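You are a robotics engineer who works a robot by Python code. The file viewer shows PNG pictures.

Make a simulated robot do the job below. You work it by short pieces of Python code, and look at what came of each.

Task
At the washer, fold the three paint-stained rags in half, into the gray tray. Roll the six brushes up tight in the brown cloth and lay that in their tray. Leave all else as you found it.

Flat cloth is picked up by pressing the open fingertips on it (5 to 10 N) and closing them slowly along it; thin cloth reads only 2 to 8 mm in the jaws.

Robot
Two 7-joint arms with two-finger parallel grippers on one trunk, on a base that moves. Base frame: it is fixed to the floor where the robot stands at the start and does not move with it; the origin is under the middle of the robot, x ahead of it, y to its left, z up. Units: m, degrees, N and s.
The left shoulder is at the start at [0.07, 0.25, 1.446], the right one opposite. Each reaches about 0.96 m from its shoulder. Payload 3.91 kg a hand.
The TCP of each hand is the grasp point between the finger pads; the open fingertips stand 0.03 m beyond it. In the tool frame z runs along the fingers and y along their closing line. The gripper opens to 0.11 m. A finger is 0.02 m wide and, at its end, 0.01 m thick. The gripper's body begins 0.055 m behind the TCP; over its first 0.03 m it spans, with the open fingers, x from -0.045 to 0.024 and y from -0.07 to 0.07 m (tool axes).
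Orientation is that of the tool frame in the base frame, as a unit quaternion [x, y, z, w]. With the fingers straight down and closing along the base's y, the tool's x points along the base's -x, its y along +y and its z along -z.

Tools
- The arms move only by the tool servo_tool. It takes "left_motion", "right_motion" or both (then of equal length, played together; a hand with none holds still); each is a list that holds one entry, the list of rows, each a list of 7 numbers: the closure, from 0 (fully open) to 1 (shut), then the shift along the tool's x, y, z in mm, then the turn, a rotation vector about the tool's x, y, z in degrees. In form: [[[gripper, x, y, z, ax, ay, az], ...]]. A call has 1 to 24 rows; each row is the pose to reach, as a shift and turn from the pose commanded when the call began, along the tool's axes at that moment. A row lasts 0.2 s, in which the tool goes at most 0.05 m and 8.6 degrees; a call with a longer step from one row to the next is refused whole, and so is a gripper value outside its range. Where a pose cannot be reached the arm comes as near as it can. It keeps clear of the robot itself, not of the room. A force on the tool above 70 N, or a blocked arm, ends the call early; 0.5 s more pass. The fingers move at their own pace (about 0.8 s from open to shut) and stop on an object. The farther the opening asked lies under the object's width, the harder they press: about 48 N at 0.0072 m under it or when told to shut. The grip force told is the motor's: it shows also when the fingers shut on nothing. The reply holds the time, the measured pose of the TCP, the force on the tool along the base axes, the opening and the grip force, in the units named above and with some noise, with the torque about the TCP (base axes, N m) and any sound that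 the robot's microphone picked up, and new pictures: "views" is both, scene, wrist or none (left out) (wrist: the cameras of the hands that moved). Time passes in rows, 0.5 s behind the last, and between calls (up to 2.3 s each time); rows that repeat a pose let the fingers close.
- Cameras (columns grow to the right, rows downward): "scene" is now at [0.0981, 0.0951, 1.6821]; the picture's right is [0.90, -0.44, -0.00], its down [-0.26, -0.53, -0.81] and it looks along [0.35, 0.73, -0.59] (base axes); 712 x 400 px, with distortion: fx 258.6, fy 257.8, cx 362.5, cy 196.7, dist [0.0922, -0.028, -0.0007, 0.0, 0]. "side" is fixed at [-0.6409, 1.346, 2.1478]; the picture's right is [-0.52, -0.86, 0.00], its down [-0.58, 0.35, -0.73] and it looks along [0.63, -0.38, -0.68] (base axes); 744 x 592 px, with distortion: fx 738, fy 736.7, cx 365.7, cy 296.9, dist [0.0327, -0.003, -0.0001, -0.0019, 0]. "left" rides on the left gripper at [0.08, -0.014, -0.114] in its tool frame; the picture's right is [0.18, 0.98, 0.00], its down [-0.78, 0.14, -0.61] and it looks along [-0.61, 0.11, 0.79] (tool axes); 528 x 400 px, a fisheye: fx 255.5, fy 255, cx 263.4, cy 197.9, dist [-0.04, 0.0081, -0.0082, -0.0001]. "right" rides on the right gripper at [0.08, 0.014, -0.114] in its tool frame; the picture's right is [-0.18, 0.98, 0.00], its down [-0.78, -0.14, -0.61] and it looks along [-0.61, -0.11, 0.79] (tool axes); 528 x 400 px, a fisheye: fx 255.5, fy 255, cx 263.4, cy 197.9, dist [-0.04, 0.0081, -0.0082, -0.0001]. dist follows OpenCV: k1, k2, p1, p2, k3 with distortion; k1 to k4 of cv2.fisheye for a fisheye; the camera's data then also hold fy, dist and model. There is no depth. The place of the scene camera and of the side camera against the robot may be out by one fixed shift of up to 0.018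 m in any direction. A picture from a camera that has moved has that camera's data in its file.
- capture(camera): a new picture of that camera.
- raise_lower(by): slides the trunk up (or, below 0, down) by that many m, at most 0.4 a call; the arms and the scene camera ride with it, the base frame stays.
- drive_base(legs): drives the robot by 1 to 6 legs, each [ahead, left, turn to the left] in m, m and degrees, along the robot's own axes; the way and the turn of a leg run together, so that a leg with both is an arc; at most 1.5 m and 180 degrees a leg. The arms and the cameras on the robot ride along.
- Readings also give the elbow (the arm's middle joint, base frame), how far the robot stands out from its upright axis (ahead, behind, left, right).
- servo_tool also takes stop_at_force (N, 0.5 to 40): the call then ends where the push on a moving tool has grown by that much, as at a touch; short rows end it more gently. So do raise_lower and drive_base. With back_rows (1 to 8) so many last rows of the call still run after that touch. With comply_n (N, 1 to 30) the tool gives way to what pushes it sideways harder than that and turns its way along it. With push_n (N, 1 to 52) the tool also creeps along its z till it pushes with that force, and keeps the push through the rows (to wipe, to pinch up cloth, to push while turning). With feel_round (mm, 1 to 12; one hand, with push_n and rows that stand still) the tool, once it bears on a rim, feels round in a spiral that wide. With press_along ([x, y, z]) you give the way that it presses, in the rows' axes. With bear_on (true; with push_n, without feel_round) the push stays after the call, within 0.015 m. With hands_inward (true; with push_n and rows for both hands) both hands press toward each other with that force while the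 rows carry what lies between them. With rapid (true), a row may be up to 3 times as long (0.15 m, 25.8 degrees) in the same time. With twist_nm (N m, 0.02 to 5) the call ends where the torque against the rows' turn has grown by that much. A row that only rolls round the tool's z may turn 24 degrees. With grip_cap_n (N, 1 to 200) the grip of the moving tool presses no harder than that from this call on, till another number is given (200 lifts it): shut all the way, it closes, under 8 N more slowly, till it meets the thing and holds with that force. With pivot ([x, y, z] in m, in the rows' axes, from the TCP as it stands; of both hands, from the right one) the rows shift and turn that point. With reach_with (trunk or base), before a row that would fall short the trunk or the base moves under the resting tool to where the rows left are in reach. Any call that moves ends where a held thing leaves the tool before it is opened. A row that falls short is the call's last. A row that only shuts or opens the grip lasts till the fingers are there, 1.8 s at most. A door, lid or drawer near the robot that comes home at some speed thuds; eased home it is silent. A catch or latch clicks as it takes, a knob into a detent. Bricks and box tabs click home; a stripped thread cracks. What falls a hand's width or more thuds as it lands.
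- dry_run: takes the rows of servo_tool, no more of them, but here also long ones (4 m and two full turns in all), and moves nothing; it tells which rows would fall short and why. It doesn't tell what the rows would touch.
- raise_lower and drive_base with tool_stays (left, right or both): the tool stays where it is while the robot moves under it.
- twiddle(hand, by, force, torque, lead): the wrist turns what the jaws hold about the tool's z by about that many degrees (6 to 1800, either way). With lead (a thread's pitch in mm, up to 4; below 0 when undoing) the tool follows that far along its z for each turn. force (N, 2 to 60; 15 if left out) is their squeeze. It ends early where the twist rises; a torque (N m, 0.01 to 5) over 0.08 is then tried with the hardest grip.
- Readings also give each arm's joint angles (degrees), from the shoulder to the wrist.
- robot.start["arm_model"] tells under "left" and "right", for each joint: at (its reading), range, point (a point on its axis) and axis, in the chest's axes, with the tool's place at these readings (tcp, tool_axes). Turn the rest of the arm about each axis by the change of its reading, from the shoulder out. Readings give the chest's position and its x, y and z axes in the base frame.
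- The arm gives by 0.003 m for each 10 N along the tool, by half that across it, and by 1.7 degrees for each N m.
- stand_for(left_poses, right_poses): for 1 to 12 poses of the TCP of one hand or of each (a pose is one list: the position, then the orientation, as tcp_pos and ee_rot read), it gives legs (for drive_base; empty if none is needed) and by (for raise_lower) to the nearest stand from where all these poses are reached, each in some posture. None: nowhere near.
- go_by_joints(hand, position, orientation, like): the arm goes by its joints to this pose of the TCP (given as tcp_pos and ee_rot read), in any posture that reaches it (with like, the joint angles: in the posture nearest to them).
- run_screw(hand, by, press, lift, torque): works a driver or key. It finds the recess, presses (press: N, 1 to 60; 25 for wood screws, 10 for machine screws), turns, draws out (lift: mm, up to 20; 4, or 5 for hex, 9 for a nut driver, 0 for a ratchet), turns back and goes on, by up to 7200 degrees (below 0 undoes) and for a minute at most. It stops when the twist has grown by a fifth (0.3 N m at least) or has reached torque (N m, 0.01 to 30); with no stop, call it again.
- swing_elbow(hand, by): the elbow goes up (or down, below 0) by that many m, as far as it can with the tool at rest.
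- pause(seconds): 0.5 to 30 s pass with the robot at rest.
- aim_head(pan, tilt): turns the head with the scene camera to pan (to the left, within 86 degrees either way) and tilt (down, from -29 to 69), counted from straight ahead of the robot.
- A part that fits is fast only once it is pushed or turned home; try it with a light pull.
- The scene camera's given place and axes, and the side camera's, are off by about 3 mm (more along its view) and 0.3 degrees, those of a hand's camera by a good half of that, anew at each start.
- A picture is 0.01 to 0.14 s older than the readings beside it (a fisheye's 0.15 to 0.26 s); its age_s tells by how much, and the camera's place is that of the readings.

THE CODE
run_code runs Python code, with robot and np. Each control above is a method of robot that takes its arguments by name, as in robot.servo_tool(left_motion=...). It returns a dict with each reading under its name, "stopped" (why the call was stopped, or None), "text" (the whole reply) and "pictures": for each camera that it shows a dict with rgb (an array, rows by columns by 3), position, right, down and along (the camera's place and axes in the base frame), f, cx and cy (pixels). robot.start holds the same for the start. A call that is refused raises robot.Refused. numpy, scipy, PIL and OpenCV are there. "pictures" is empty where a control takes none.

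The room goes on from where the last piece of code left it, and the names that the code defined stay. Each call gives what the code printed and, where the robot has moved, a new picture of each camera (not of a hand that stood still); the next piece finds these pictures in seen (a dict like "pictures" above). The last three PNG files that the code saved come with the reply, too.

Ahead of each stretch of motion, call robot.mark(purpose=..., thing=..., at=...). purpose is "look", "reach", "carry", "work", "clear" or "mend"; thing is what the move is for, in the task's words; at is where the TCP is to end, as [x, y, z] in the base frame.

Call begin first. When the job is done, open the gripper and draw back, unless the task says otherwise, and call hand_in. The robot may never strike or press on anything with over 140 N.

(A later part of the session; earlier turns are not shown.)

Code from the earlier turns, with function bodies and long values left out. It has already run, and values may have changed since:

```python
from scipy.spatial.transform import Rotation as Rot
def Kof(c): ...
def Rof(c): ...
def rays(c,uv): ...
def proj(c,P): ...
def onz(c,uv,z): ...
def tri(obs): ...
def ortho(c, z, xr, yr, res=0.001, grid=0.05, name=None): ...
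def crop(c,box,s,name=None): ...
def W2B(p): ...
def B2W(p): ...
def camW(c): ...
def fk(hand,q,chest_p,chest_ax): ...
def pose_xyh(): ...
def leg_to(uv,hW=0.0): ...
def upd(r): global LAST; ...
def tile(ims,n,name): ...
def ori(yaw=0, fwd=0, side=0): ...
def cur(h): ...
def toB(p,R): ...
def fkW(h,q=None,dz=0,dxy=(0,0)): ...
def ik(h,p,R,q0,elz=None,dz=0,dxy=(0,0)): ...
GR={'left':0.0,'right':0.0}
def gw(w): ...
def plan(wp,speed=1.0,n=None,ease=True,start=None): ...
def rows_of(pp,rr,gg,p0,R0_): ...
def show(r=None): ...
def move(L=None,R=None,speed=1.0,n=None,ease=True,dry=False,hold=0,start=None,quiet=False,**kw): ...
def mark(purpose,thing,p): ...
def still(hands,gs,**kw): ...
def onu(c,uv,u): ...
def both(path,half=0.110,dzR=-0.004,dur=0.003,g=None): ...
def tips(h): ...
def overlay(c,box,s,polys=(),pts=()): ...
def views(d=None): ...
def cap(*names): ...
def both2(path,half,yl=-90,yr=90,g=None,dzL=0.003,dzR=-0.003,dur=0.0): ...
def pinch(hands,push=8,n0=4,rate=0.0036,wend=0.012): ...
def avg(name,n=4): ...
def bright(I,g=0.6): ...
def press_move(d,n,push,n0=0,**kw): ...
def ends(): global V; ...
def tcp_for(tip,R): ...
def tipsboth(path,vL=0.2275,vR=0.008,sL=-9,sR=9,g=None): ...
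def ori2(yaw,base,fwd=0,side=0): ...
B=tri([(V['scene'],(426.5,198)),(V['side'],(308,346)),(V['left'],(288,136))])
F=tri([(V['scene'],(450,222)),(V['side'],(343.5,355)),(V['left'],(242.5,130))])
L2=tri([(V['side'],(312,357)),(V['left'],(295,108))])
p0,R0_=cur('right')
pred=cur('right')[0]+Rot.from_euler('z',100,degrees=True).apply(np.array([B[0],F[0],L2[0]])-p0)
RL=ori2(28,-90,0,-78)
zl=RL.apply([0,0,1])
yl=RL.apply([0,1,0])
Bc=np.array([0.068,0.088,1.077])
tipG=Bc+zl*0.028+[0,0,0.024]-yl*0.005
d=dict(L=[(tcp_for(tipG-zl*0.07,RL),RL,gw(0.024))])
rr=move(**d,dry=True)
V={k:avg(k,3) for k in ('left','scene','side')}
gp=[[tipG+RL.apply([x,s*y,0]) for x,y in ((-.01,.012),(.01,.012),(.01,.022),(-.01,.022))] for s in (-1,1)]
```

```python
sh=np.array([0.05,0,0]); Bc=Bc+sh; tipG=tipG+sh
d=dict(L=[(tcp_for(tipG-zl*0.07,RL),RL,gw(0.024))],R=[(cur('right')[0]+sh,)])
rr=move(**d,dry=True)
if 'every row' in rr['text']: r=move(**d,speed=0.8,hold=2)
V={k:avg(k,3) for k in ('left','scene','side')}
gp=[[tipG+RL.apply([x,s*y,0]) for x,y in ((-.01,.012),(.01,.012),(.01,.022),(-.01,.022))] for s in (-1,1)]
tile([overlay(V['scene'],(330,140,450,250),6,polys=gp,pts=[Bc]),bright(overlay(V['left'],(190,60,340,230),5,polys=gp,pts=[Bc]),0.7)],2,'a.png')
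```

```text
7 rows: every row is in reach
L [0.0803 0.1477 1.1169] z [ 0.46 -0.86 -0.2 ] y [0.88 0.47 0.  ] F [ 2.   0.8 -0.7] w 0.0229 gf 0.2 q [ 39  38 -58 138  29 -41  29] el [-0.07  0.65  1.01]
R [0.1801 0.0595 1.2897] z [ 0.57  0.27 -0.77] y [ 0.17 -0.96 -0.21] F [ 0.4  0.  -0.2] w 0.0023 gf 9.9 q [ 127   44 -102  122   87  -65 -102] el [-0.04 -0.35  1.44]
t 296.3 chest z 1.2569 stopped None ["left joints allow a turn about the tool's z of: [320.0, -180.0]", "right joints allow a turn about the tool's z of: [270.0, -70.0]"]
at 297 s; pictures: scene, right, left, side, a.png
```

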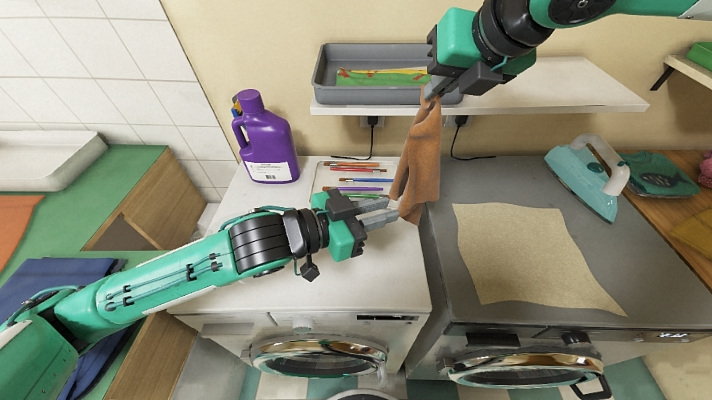

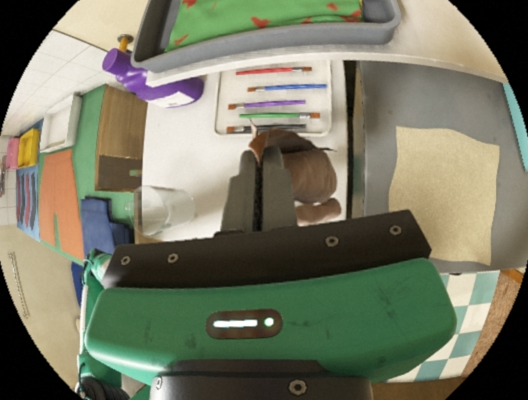

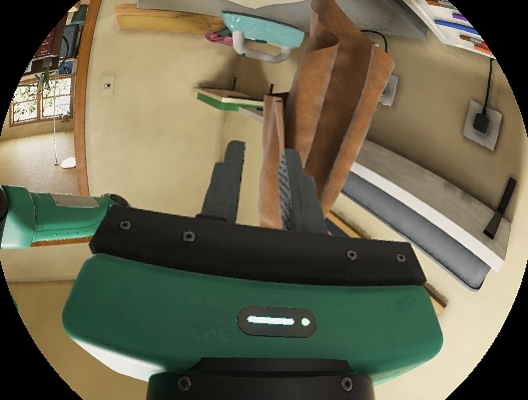

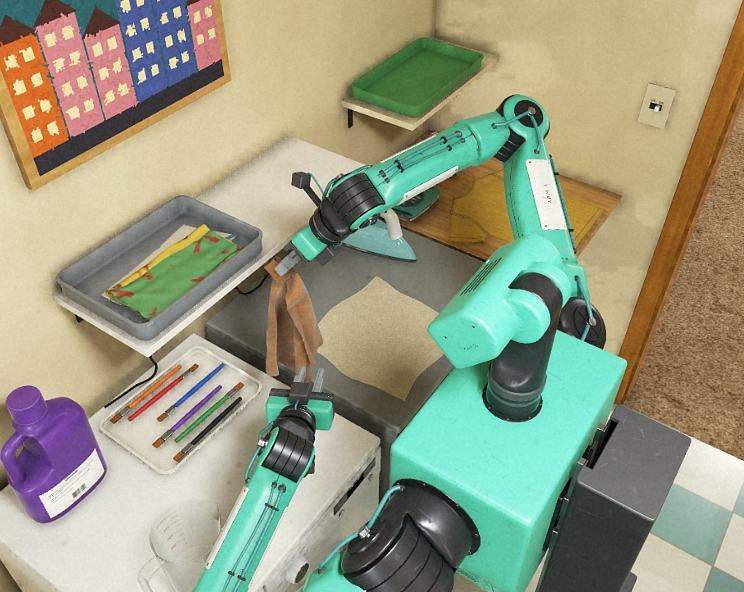

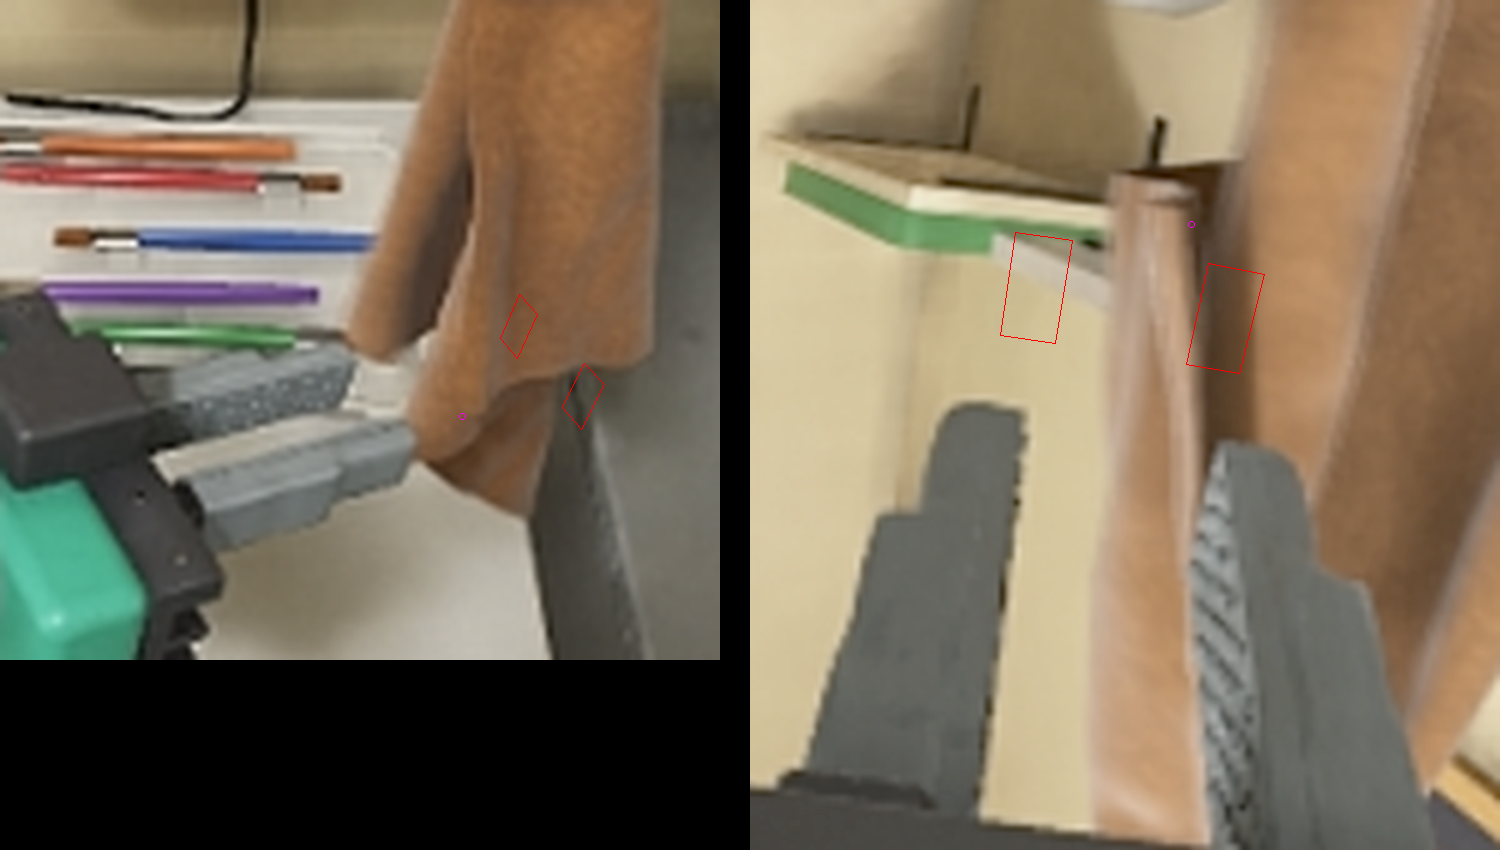

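```python
r=move(L=[(tcp_for(tipG+yl*0.002+zl*0.002,RL),RL)],speed=0.35,hold=1)
c=avg('left',2); im1=bright(crop(c,(190,60,340,230),4),0.7)
r=still(['left'],[1,1])
c=avg('left',2); tile([im1,bright(crop(c,(190,60,340,230),4),0.7)],2,'a.png')
```

```text
L [0.1157 0.0869 1.1007] z [ 0.46 -0.86 -0.2 ] y [ 0.88  0.47 -0.  ] F [ 1.9  0.7 -0.6] w 0.0229 gf 0.1 q [ 42  28 -61 128  26 -42  28] el [-0.04  0.59  0.99]
R [0.1801 0.0588 1.2896] z [ 0.57  0.28 -0.77] y [ 0.17 -0.96 -0.22] F [ 0.2  0.  -0.2] w 0.0023 gf 9.5 q [ 127   44 -102  122   87  -65 -102] el [-0.04 -0.35  1.44]
t 299.6 chest z 1.2569 stopped None ["left joints allow a turn about the tool's z of: [320.0, -140.0]"]
L [0.1153 0.087  1.1001] z [ 0.46 -0.86 -0.2 ] y [0.88 0.47 0.  ] F [ 1.9  0.7 -0.7] w 0.0 gf 36.9 q [ 42  28 -61 129  26 -42  28] el [-0.04  0.59  0.99]
R [0.1802 0.0587 1.2896] z [ 0.57  0.28 -0.77] y [ 0.17 -0.96 -0.22] F [ 0.5 -0.  -0.4] w 0.0023 gf 9.8 q [ 127   44 -102  122   87  -65 -102] el [-0.04 -0.35  1.44]
t 300.6 chest z 1.2569 stopped None ["left joints allow a turn about the tool's z of: [320.0, -140.0]"]
at 301 s; pictures: scene, left, side, a.png
```

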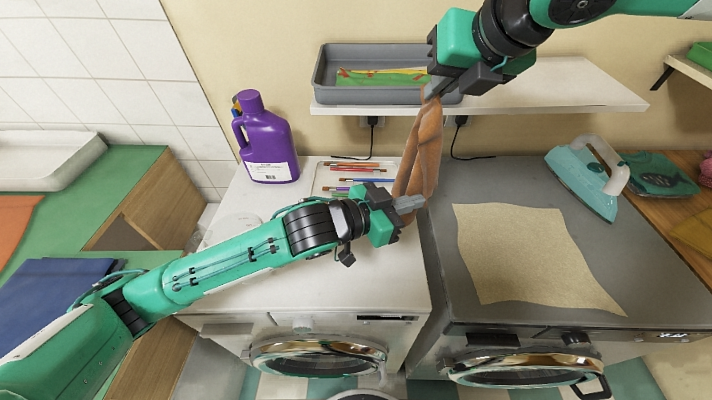

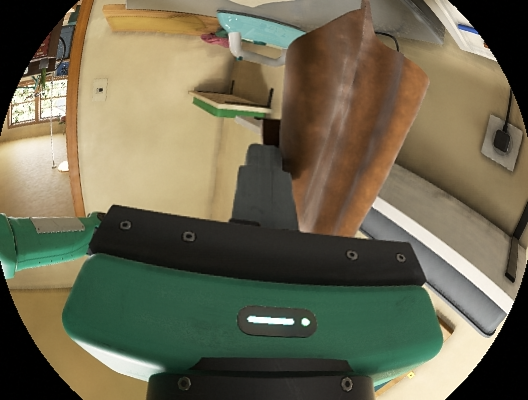

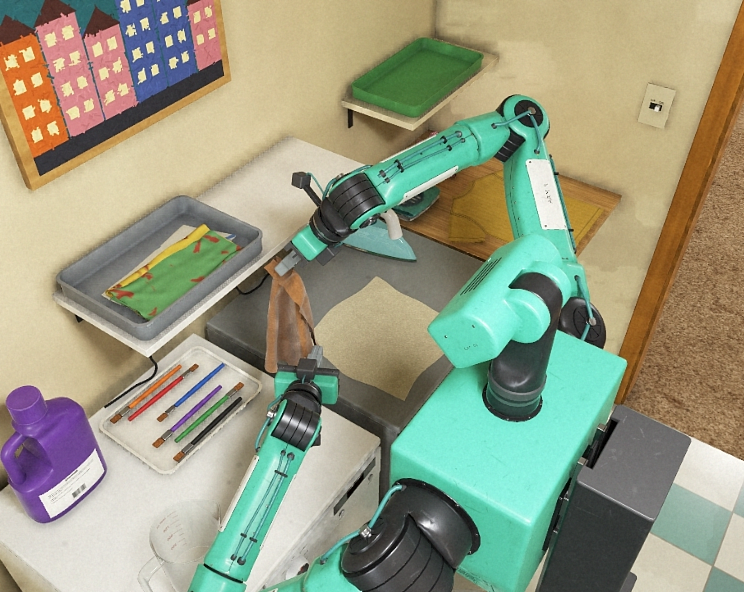

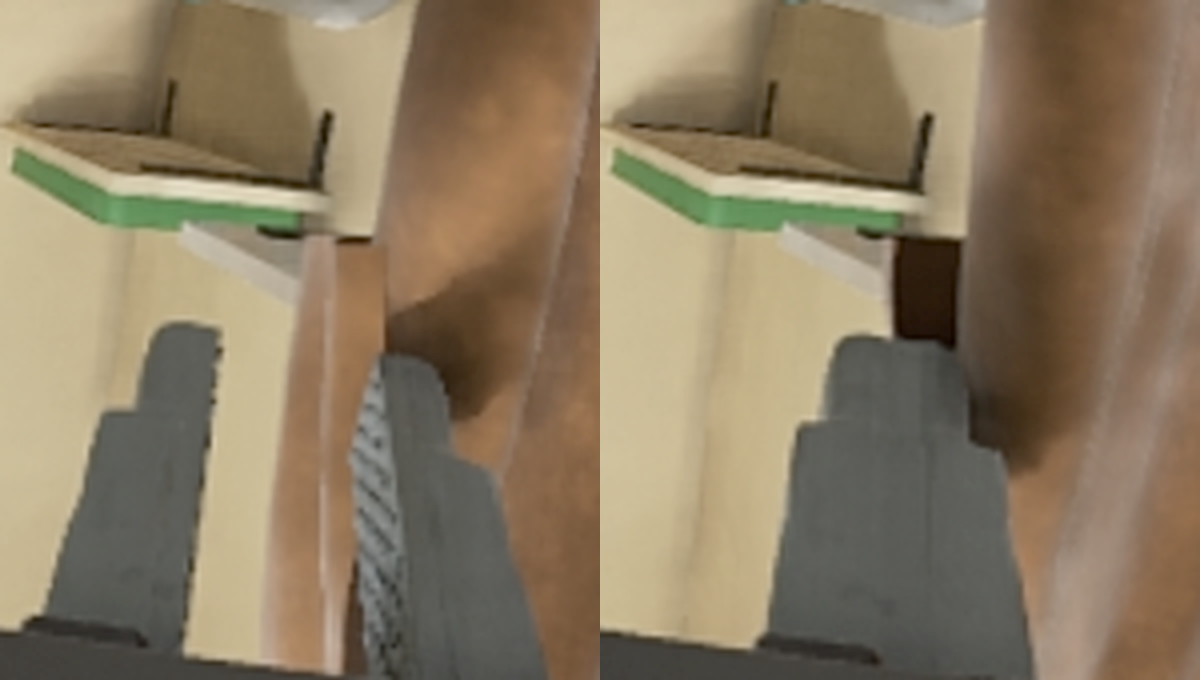

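```python
import inspect
cap('scene','side','left','right')
V=views()
from PIL import Image
ims=[Image.fromarray(V[k]['rgb']) for k in ['scene','left','right']]
a=crop(V['scene'],(250,60,500,330),3,'a.png')
b=crop(V['left'],(0,0,528,400),2,'b.png')
c=crop(V['side'],(200,100,600,450),2.5,'c.png')
show()
```

```text
L [0.1153 0.087  1.1001] z [ 0.46 -0.86 -0.2 ] y [0.88 0.47 0.  ] F [ 1.9  0.7 -0.7] w 0.0 gf 36.9 q [ 42  28 -61 129  26 -42  28] el [-0.04  0.59  0.99]
R [0.1802 0.0587 1.2896] z [ 0.57  0.28 -0.77] y [ 0.17 -0.96 -0.22] F [ 0.5 -0.  -0.4] w 0.0023 gf 9.8 q [ 127   44 -102  122   87  -65 -102] el [-0.04 -0.35  1.44]
t 300.6 chest z 1.2569 stopped None ["left joints allow a turn about the tool's z of: [320.0, -140.0]"]
at 303 s; pictures: a.png, b.png, c.png
```

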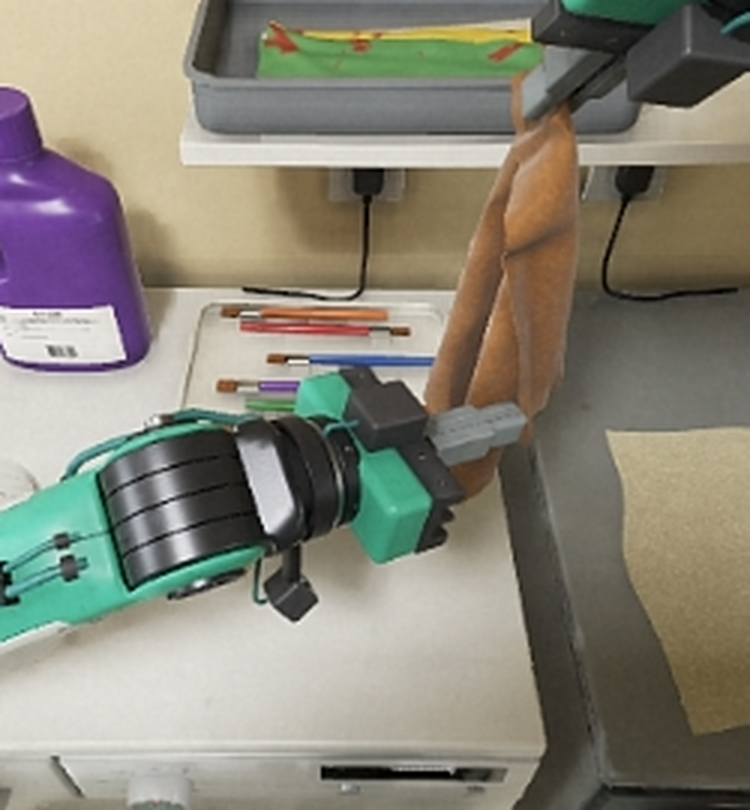

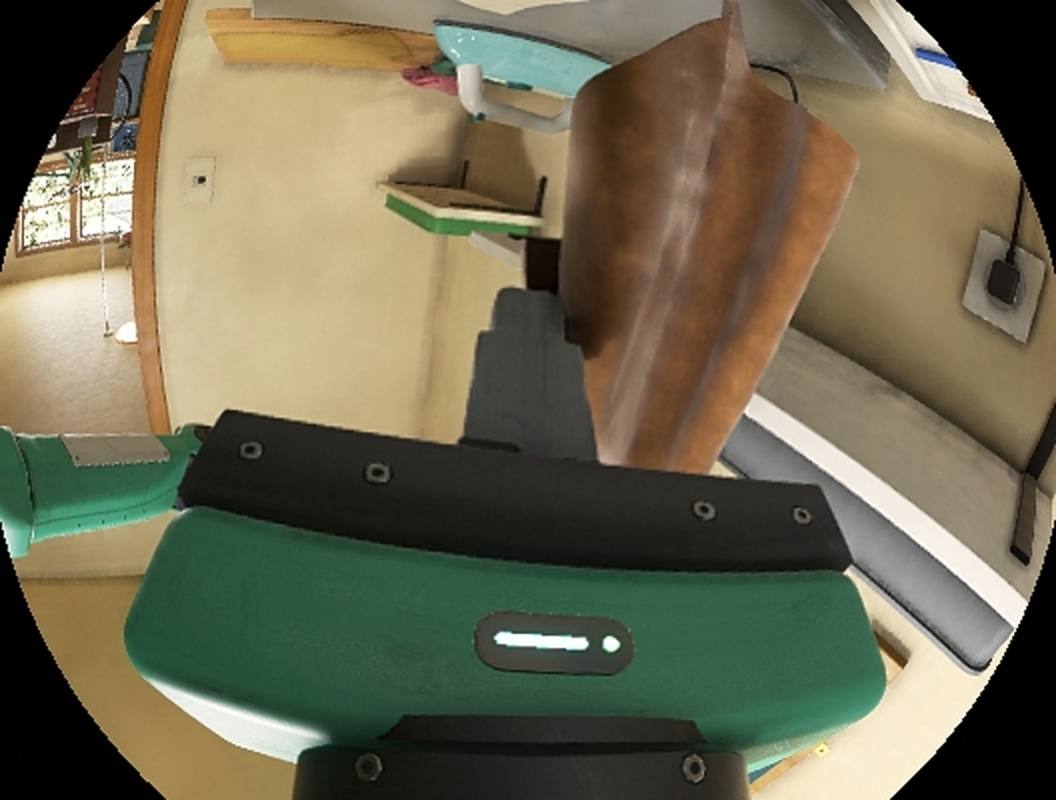

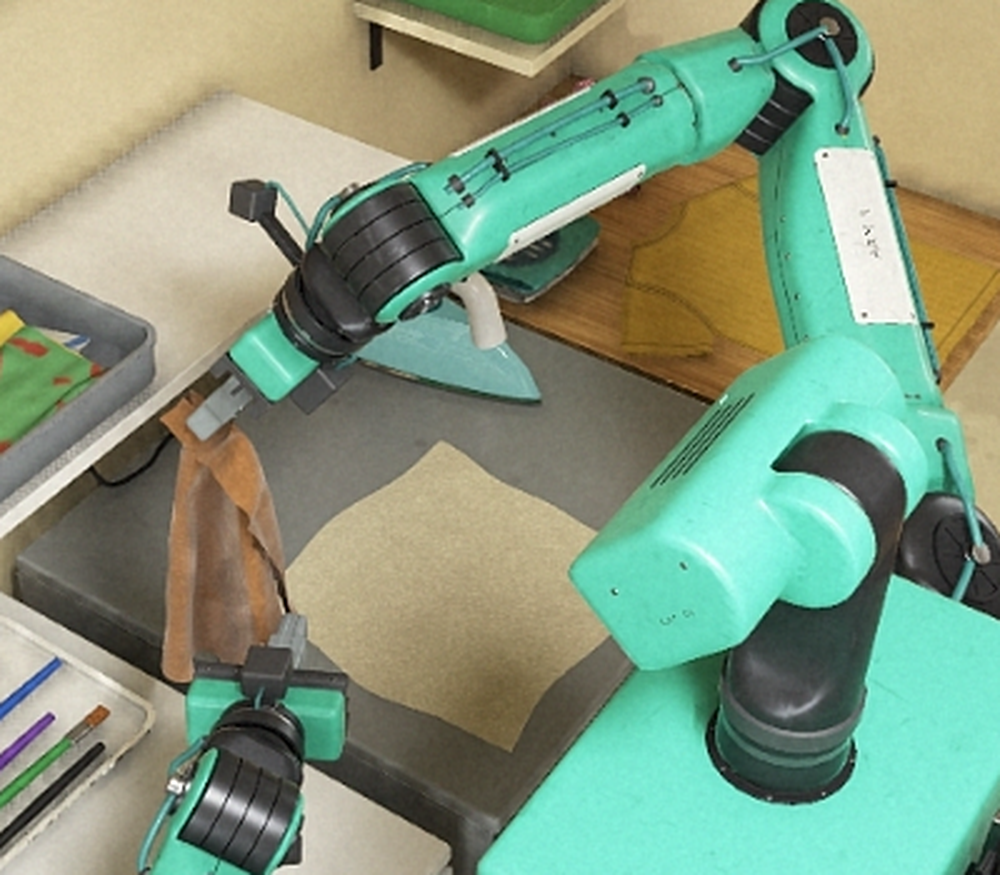

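```python
S=avg('scene',4); D=avg('side',4); Lc=avg('left',4); Rc=avg('right',4)
V=views()
a=crop(S if isinstance(S,dict) else V['scene'],(380,140,460,240),9,'a.png')
b=crop(Lc if isinstance(Lc,dict) else V['left'],(220,60,360,220),6,'b.png')
c=crop(Rc if isinstance(Rc,dict) else V['right'],(0,0,528,400),2,'c.png')
```

```text
at 303 s; pictures: a.png, b.png, c.png
```

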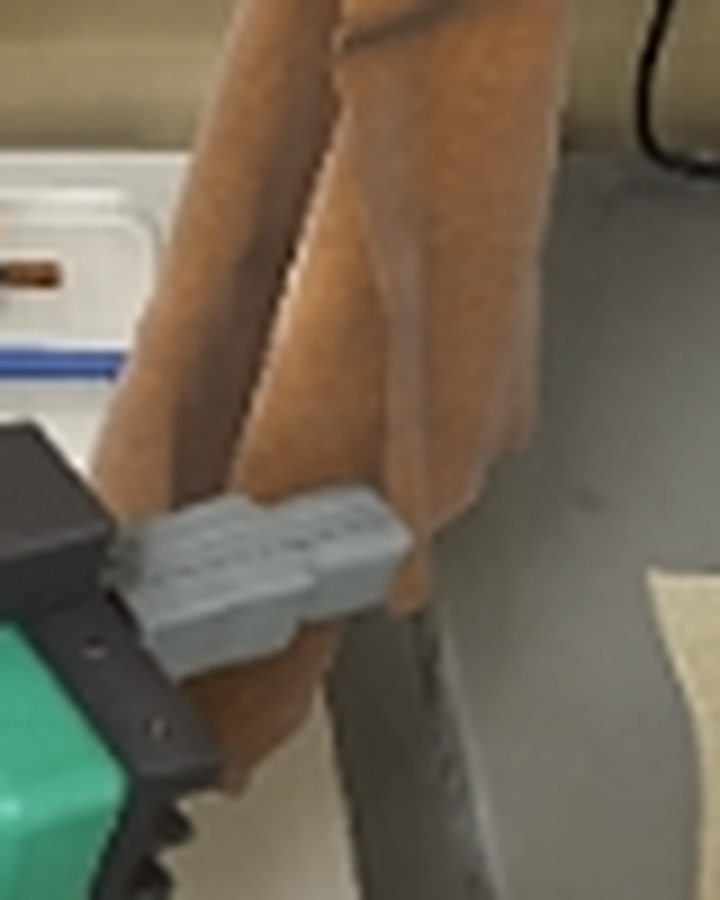

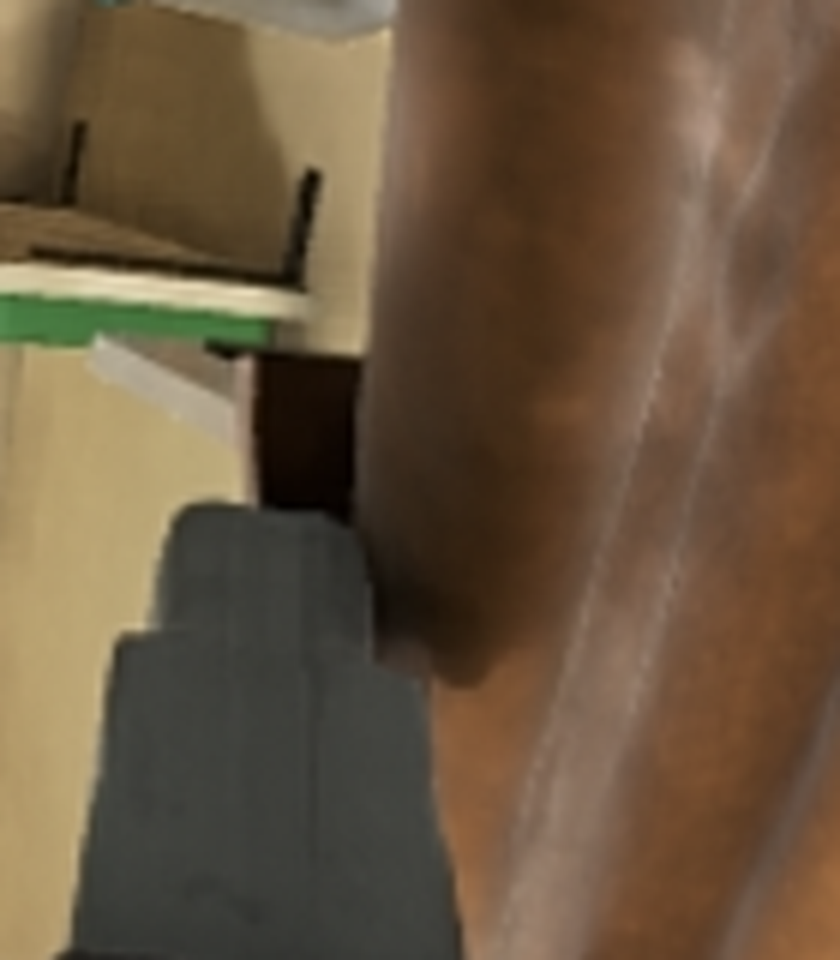

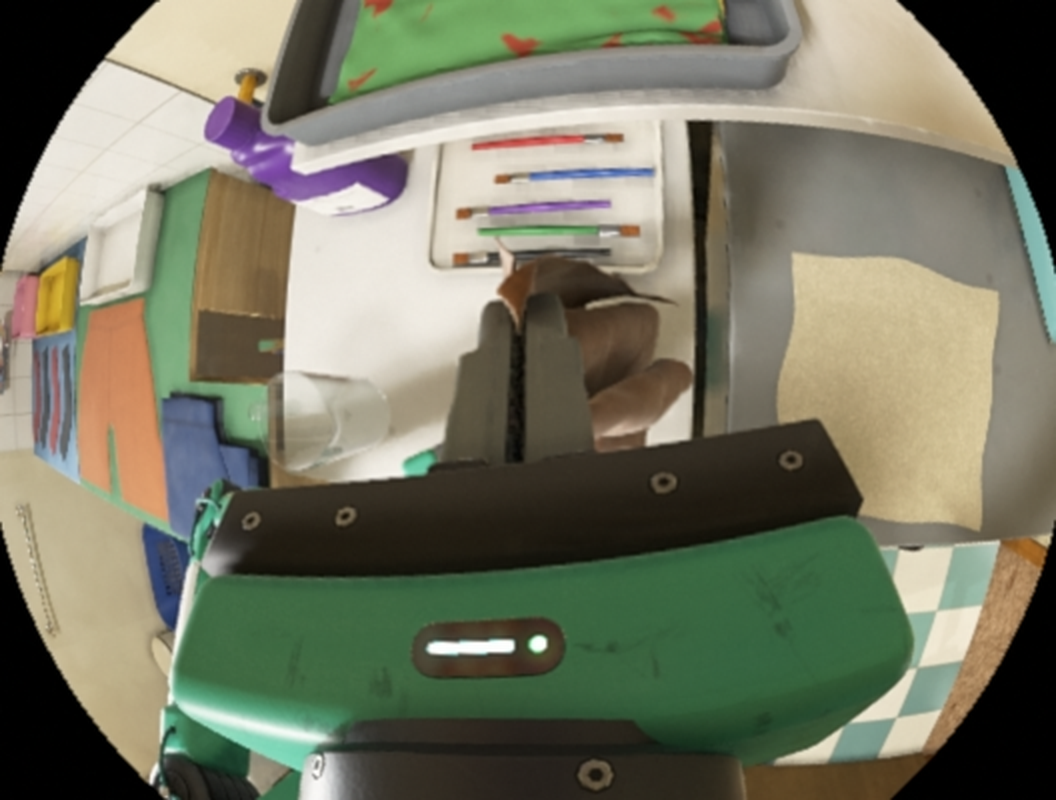

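```python
pL,RLc=cur('left'); print(pL,RLc.as_matrix().round(2))
def totool(P,h='left'):
    p,R=cur(h); return R.inv().apply(np.array(P)-p)
for s_uv,l_uv in [((423.5,208),(254.5,117.7)),((427,207.5),(261,119.5)),((425,208),(260,119))]:
    r=tri([(S,s_uv),(Lc,l_uv)]); print(r, totool(r[0] if isinstance(r,tuple) else r))
a=bright(crop(D,(270,290,350,390),9),0.8); a.save('a.png')
b=bright(crop(Lc,(230,90,310,170),10),0.6); b.save('b.png')
```

```text
[0.1153 0.087  1.1001] [[-0.1   0.88  0.46]
 [ 0.18  0.47 -0.86]
 [-0.98  0.   -0.2 ]]
(array([0.1234, 0.0515, 1.0701]), [0.0025, 0.0025]) [ 0.0222 -0.0096  0.0405]
(array([0.1285, 0.0456, 1.0701]), [0.0009, 0.0009]) [ 0.0206 -0.0079  0.048 ]
(array([0.1264, 0.0493, 1.0697]), [0.0001, 0.0001]) [ 0.0219 -0.008   0.0439]
at 303 s; pictures: a.png, b.png
```

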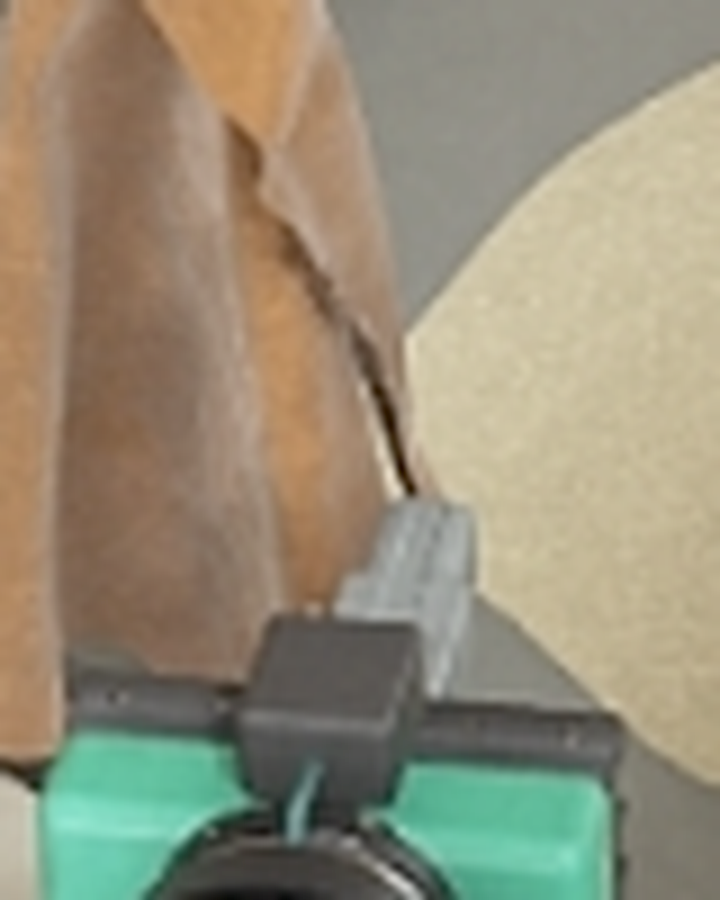

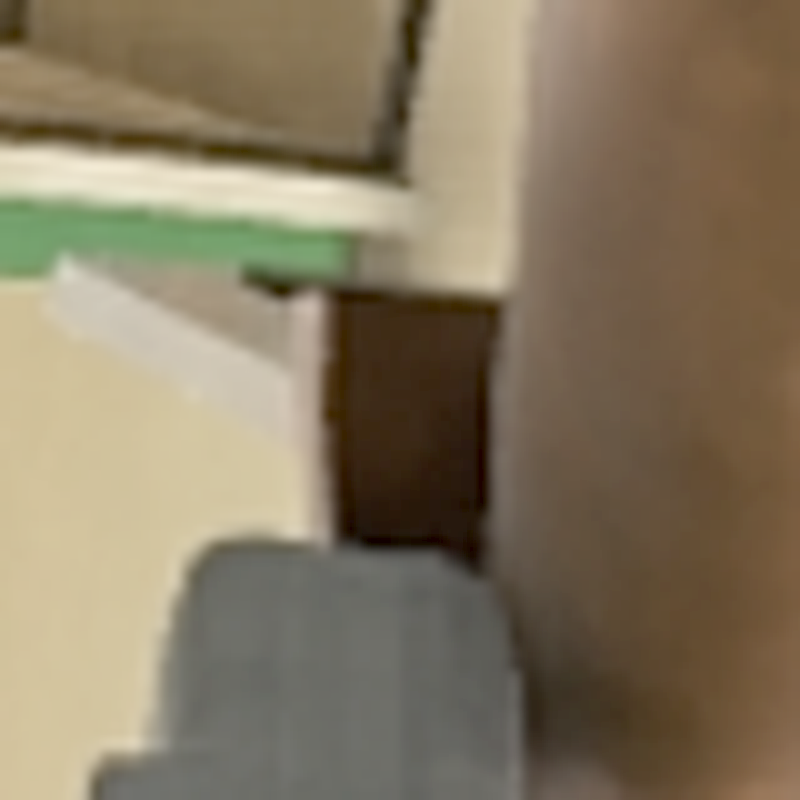

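```python
pL,RL0=cur('left')
tip=pL+RL0.apply([0,0,0.03])
w=0.036
p1=pL+RL0.apply([0,-w/2,0])
RL2=Rot.from_euler('z',16,degrees=True)*RL0
p2=tip+RL2.apply([0,-w/2,-0.03])+np.array([0,0,-0.002])
print(p1,p2)
mark('mend','brown cloth',p2)
r=move(L=[(p1,RL0,gw(w)),(p2,RL2,gw(w))],n=8,hold=2,dry=True)
if 'every row' in r['text']:
    # far finger stays put while the near one opens
    rows=[]
    for k in range(1,5):
        rows.append([gw(w*k/4),0,-1000*w/2*k/4,0,0,0,0])
    pp=[p1+(p2-p1)*s for s in (0.3,0.65,0.9,1,1,1)]
    rr=Rot.concatenate([Rot.from_euler('z',16*s,degrees=True)*RL0 for s in (0.3,0.65,0.9,1,1,1)])
    rows+=rows_of(np.array(pp),rr,np.array([gw(w)]*6),pL,RL0)
    r=upd(robot.servo_tool(left_motion=[rows])); GR['left']=gw(w); show(r)
S=avg('scene',3); D=avg('side',3); Lc=avg('left',3)
crop(S,(360,120,460,240),7,'a.png')
bright(crop(Lc,(160,20,400,240),4),0.7).save('b.png')
crop(D,(250,270,370,400),6,'c.png')
```

```text
[0.0994 0.0785 1.1001] [0.0958 0.0697 1.0981]
10 rows: every row is in reach
L [0.0956 0.0702 1.0987] z [ 0.68 -0.7  -0.21] y [ 0.72  0.7  -0.  ] F [ 1.7  1.  -0.8] w 0.036 gf 0.0 q [ 31  16 -60 132   0 -61  35] el [-0.08  0.51  0.93]
R [0.1802 0.0586 1.2895] z [ 0.57  0.28 -0.77] y [ 0.17 -0.96 -0.22] F [ 0.5 -0.1 -0.1] w 0.0023 gf 10.3 q [ 127   44 -102  122   87  -65 -102] el [-0.04 -0.35  1.44]
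t 304.6 chest z 1.2569 stopped None ["left joints allow a turn about the tool's z of: [300.0, -80.0]"]
at 305 s; pictures: scene, left, side, a.png, b.png, c.png
```

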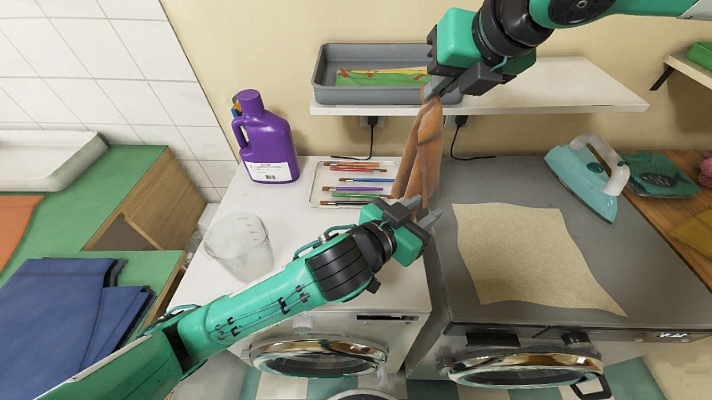

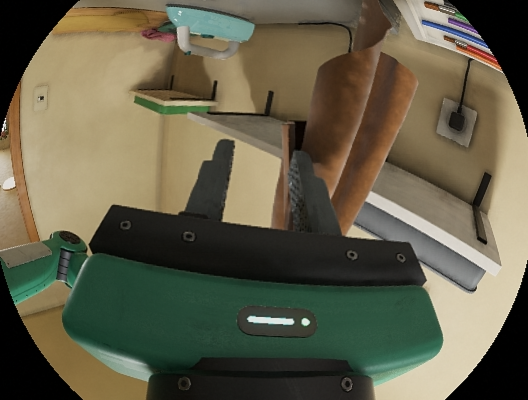

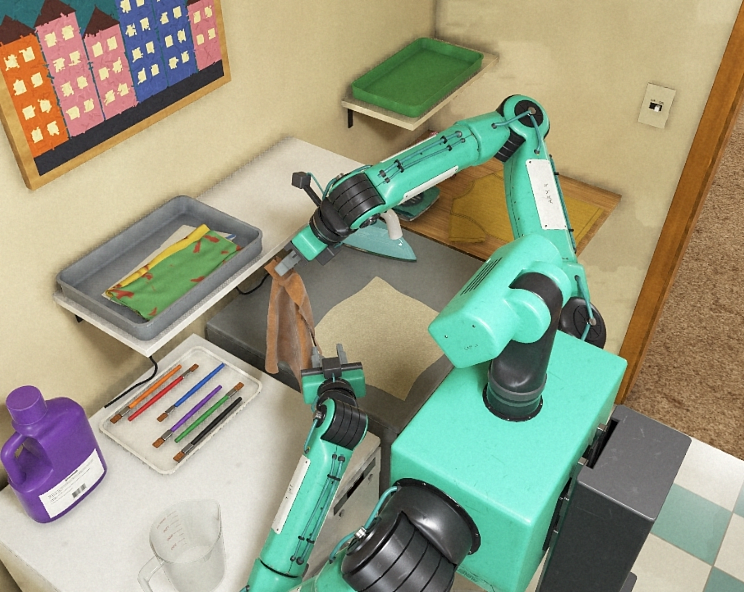

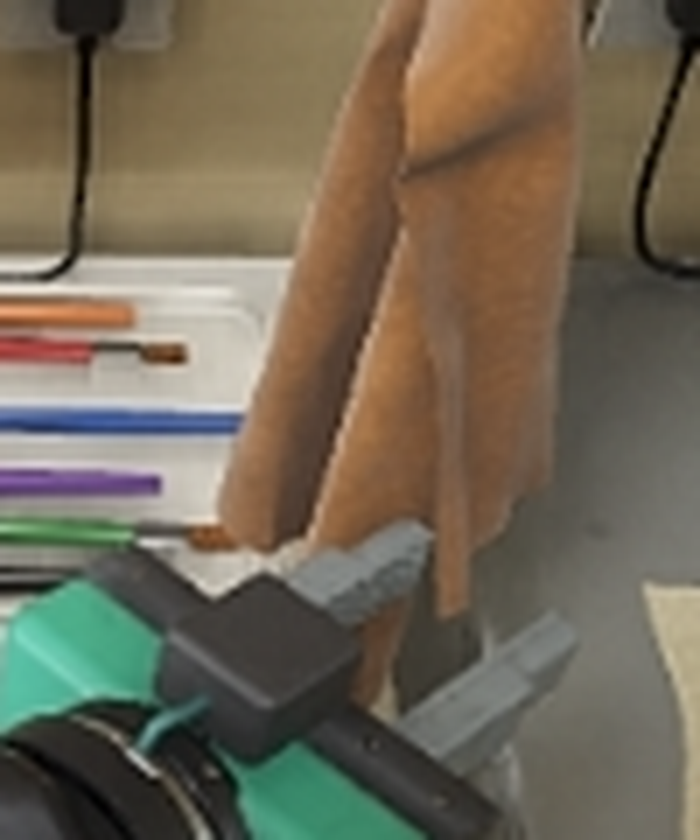

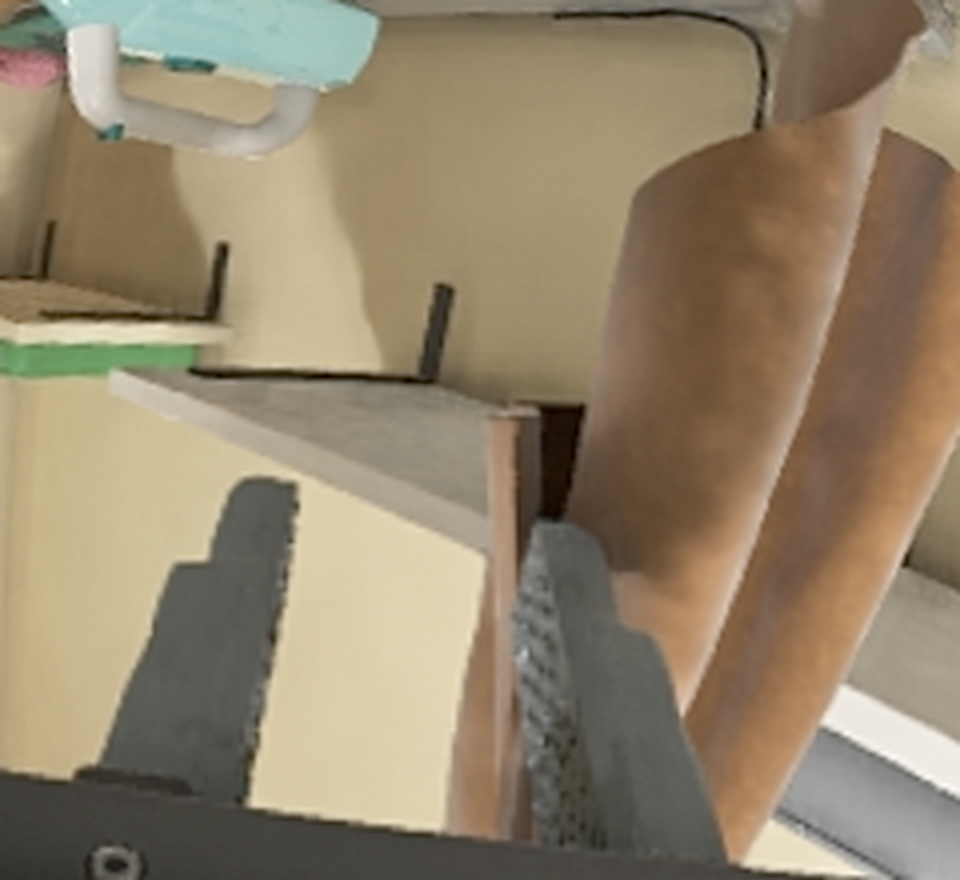

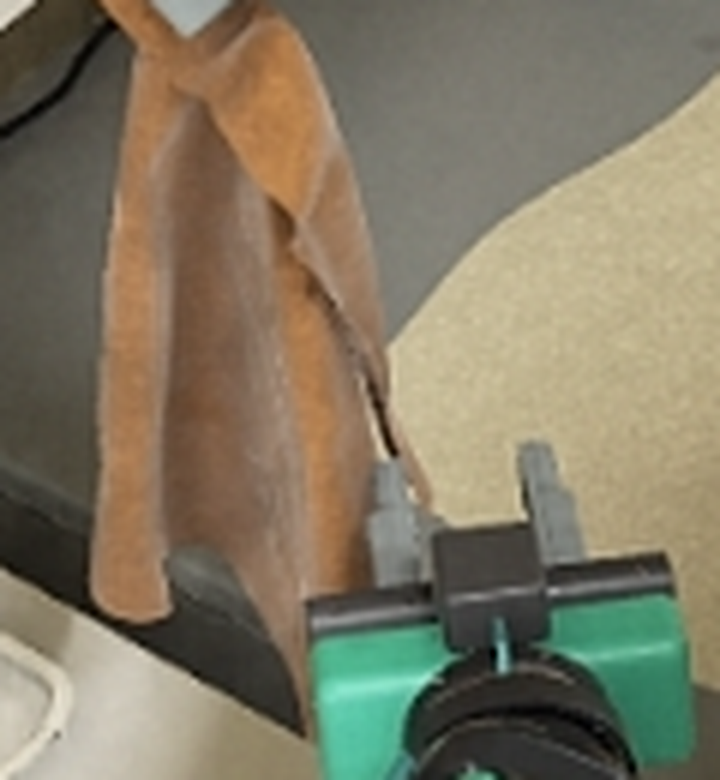

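```python
P,e=tri([(S,(423.5,208)),(Lc,(283,124))]); print(P,e,totool(P))
P2,e=tri([(S,(427,207)),(Lc,(291,122.5))]); print(P2,e,totool(P2))
pL,RL0=cur('left')
d=np.array([0.52,-0.854,0]); zb=totool(P)[2]
adv=(zb-0.003)/ (RL0.apply([0,0,1])@d); print(adv)
p3=pL+d*adv+np.array([0,0,-0.004])
mark('mend','brown cloth',p3)
r=move(L=[(p3,RL0,None)],n=5,hold=1)
S=avg('scene',3); D=avg('side',3); Lc=avg('left',3)
crop(S,(370,130,470,250),7,'a.png')
bright(crop(Lc,(160,20,400,240),4),0.7).save('b.png')
crop(D,(250,270,370,400),6,'c.png')
```

```text
[0.1265 0.0508 1.0684] [0.0013, 0.0013] [0.0221 0.0088 0.041 ]
[0.1339 0.0461 1.0665] [0.0032, 0.0032] [0.0222 0.0109 0.0498]
0.03982880250299364
L [0.1169 0.0353 1.0943] z [ 0.68 -0.7  -0.21] y [ 0.72  0.7  -0.  ] F [ 1.6  0.8 -0.8] w 0.036 gf 0.2 q [ 33  11 -61 126  -1 -60  35] el [-0.06  0.48  0.93]
R [0.1802 0.0582 1.2895] z [ 0.57  0.28 -0.77] y [ 0.17 -0.96 -0.22] F [ 0.4 -0.1 -0.5] w 0.0023 gf 9.5 q [ 127   44 -102  122   87  -65 -102] el [-0.04 -0.35  1.44]
t 305.9 chest z 1.2569 stopped None ["left joints allow a turn about the tool's z of: [280.0, -70.0]"]
at 307 s; pictures: scene, left, side, a.png, b.png, c.png
```

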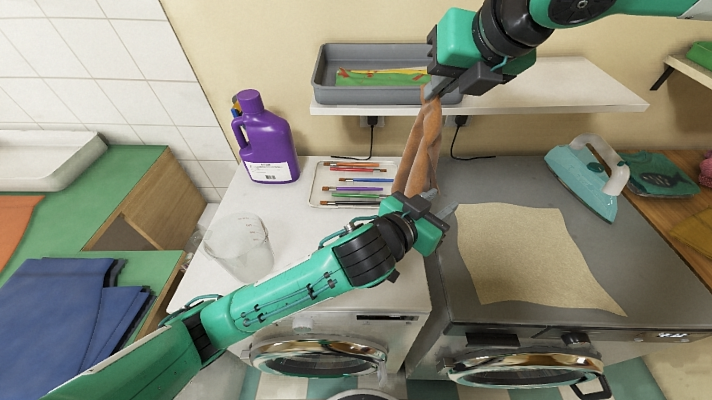

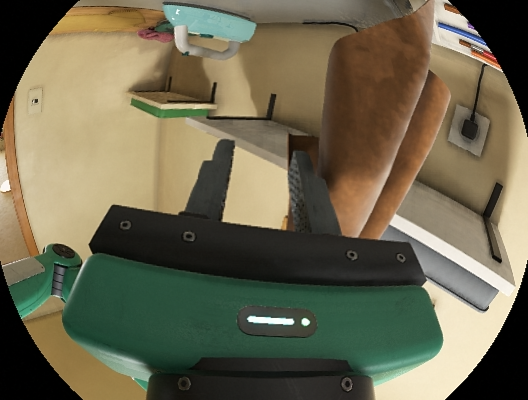

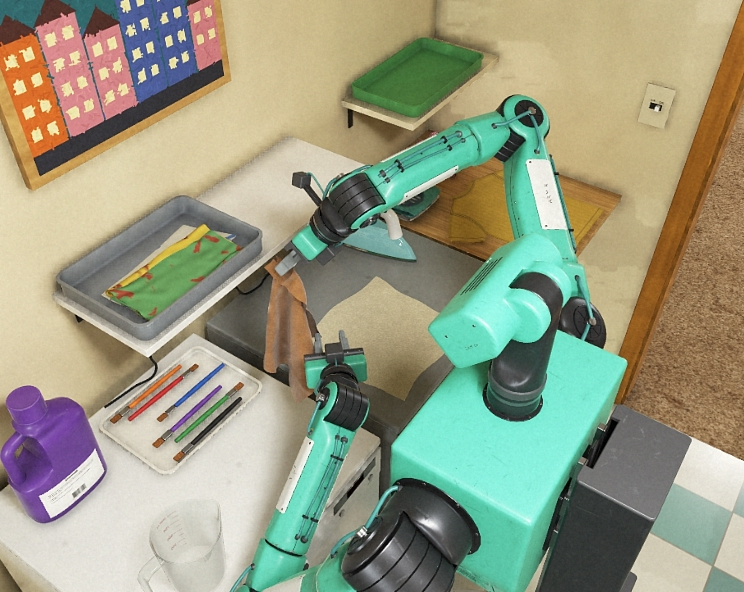

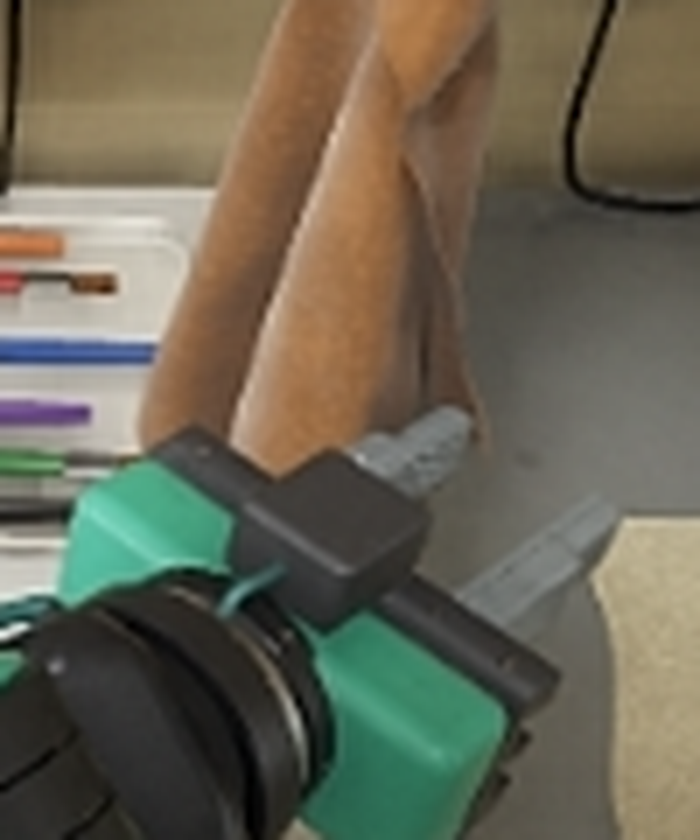

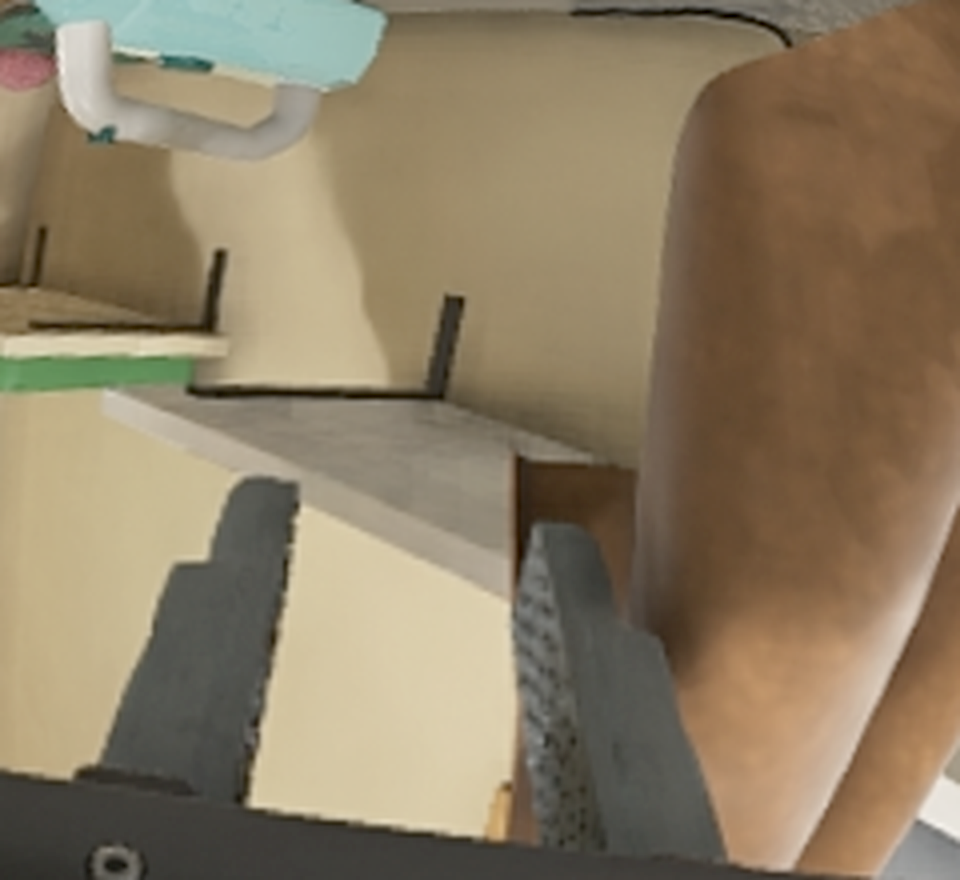

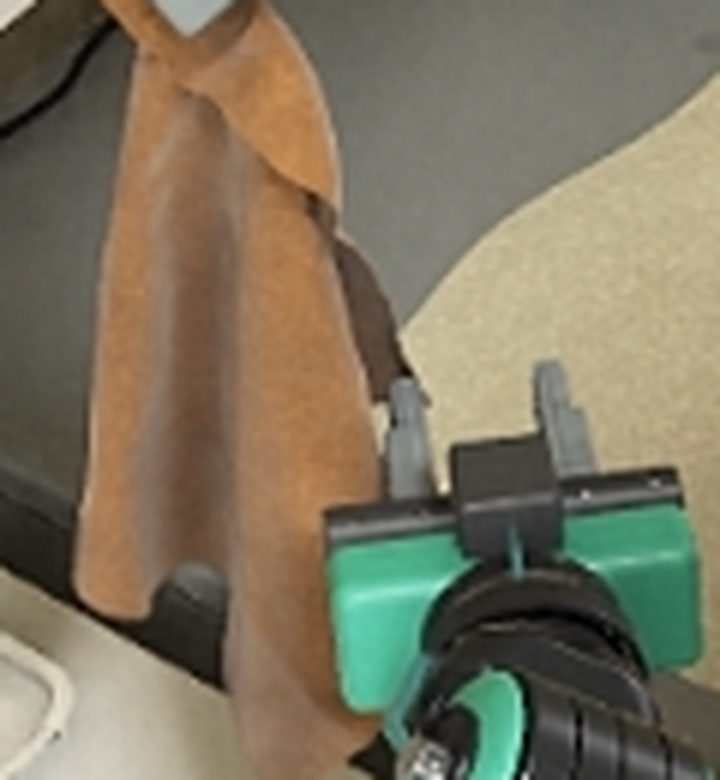

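```python
P,e=tri([(S,(439.6,194.6)),(Lc,(288.8,134.2)),(D,(322,337.5))]); print(P,e,totool(P))
pL,RL0=cur('left')
p4=pL+RL0.apply([0.002,0.018,-0.012])
mark('mend','brown cloth',p4)
r=move(L=[(p4,RL0,gw(0.062))],n=5,hold=2)
S=avg('scene',3); D=avg('side',3); Lc=avg('left',3)
crop(S,(370,130,470,250),7,'a.png')
bright(crop(Lc,(160,20,400,240),4),0.7).save('b.png')
crop(D,(250,270,370,400),6,'c.png')
```

```text
[0.1579 0.0135 1.0721] [0.0022, 0.0006, 0.0018] [0.0124 0.0143 0.0479]
L [0.121  0.0567 1.095 ] z [ 0.68 -0.7  -0.21] y [ 0.72  0.7  -0.  ] F [ 1.6  1.1 -0.9] w 0.0629 gf 0.0 q [ 33  14 -59 128   2 -58  35] el [-0.07  0.5   0.94]
R [0.1801 0.0583 1.2896] z [ 0.57  0.28 -0.77] y [ 0.17 -0.96 -0.22] F [ 0.5  0.1 -0.4] w 0.0023 gf 9.6 q [ 127   44 -102  122   87  -65 -102] el [-0.04 -0.35  1.44]
t 308.7 chest z 1.2569 stopped None ["left joints allow a turn about the tool's z of: [330.0, -80.0]"]
at 310 s; pictures: scene, left, side, a.png, b.png, c.png
```

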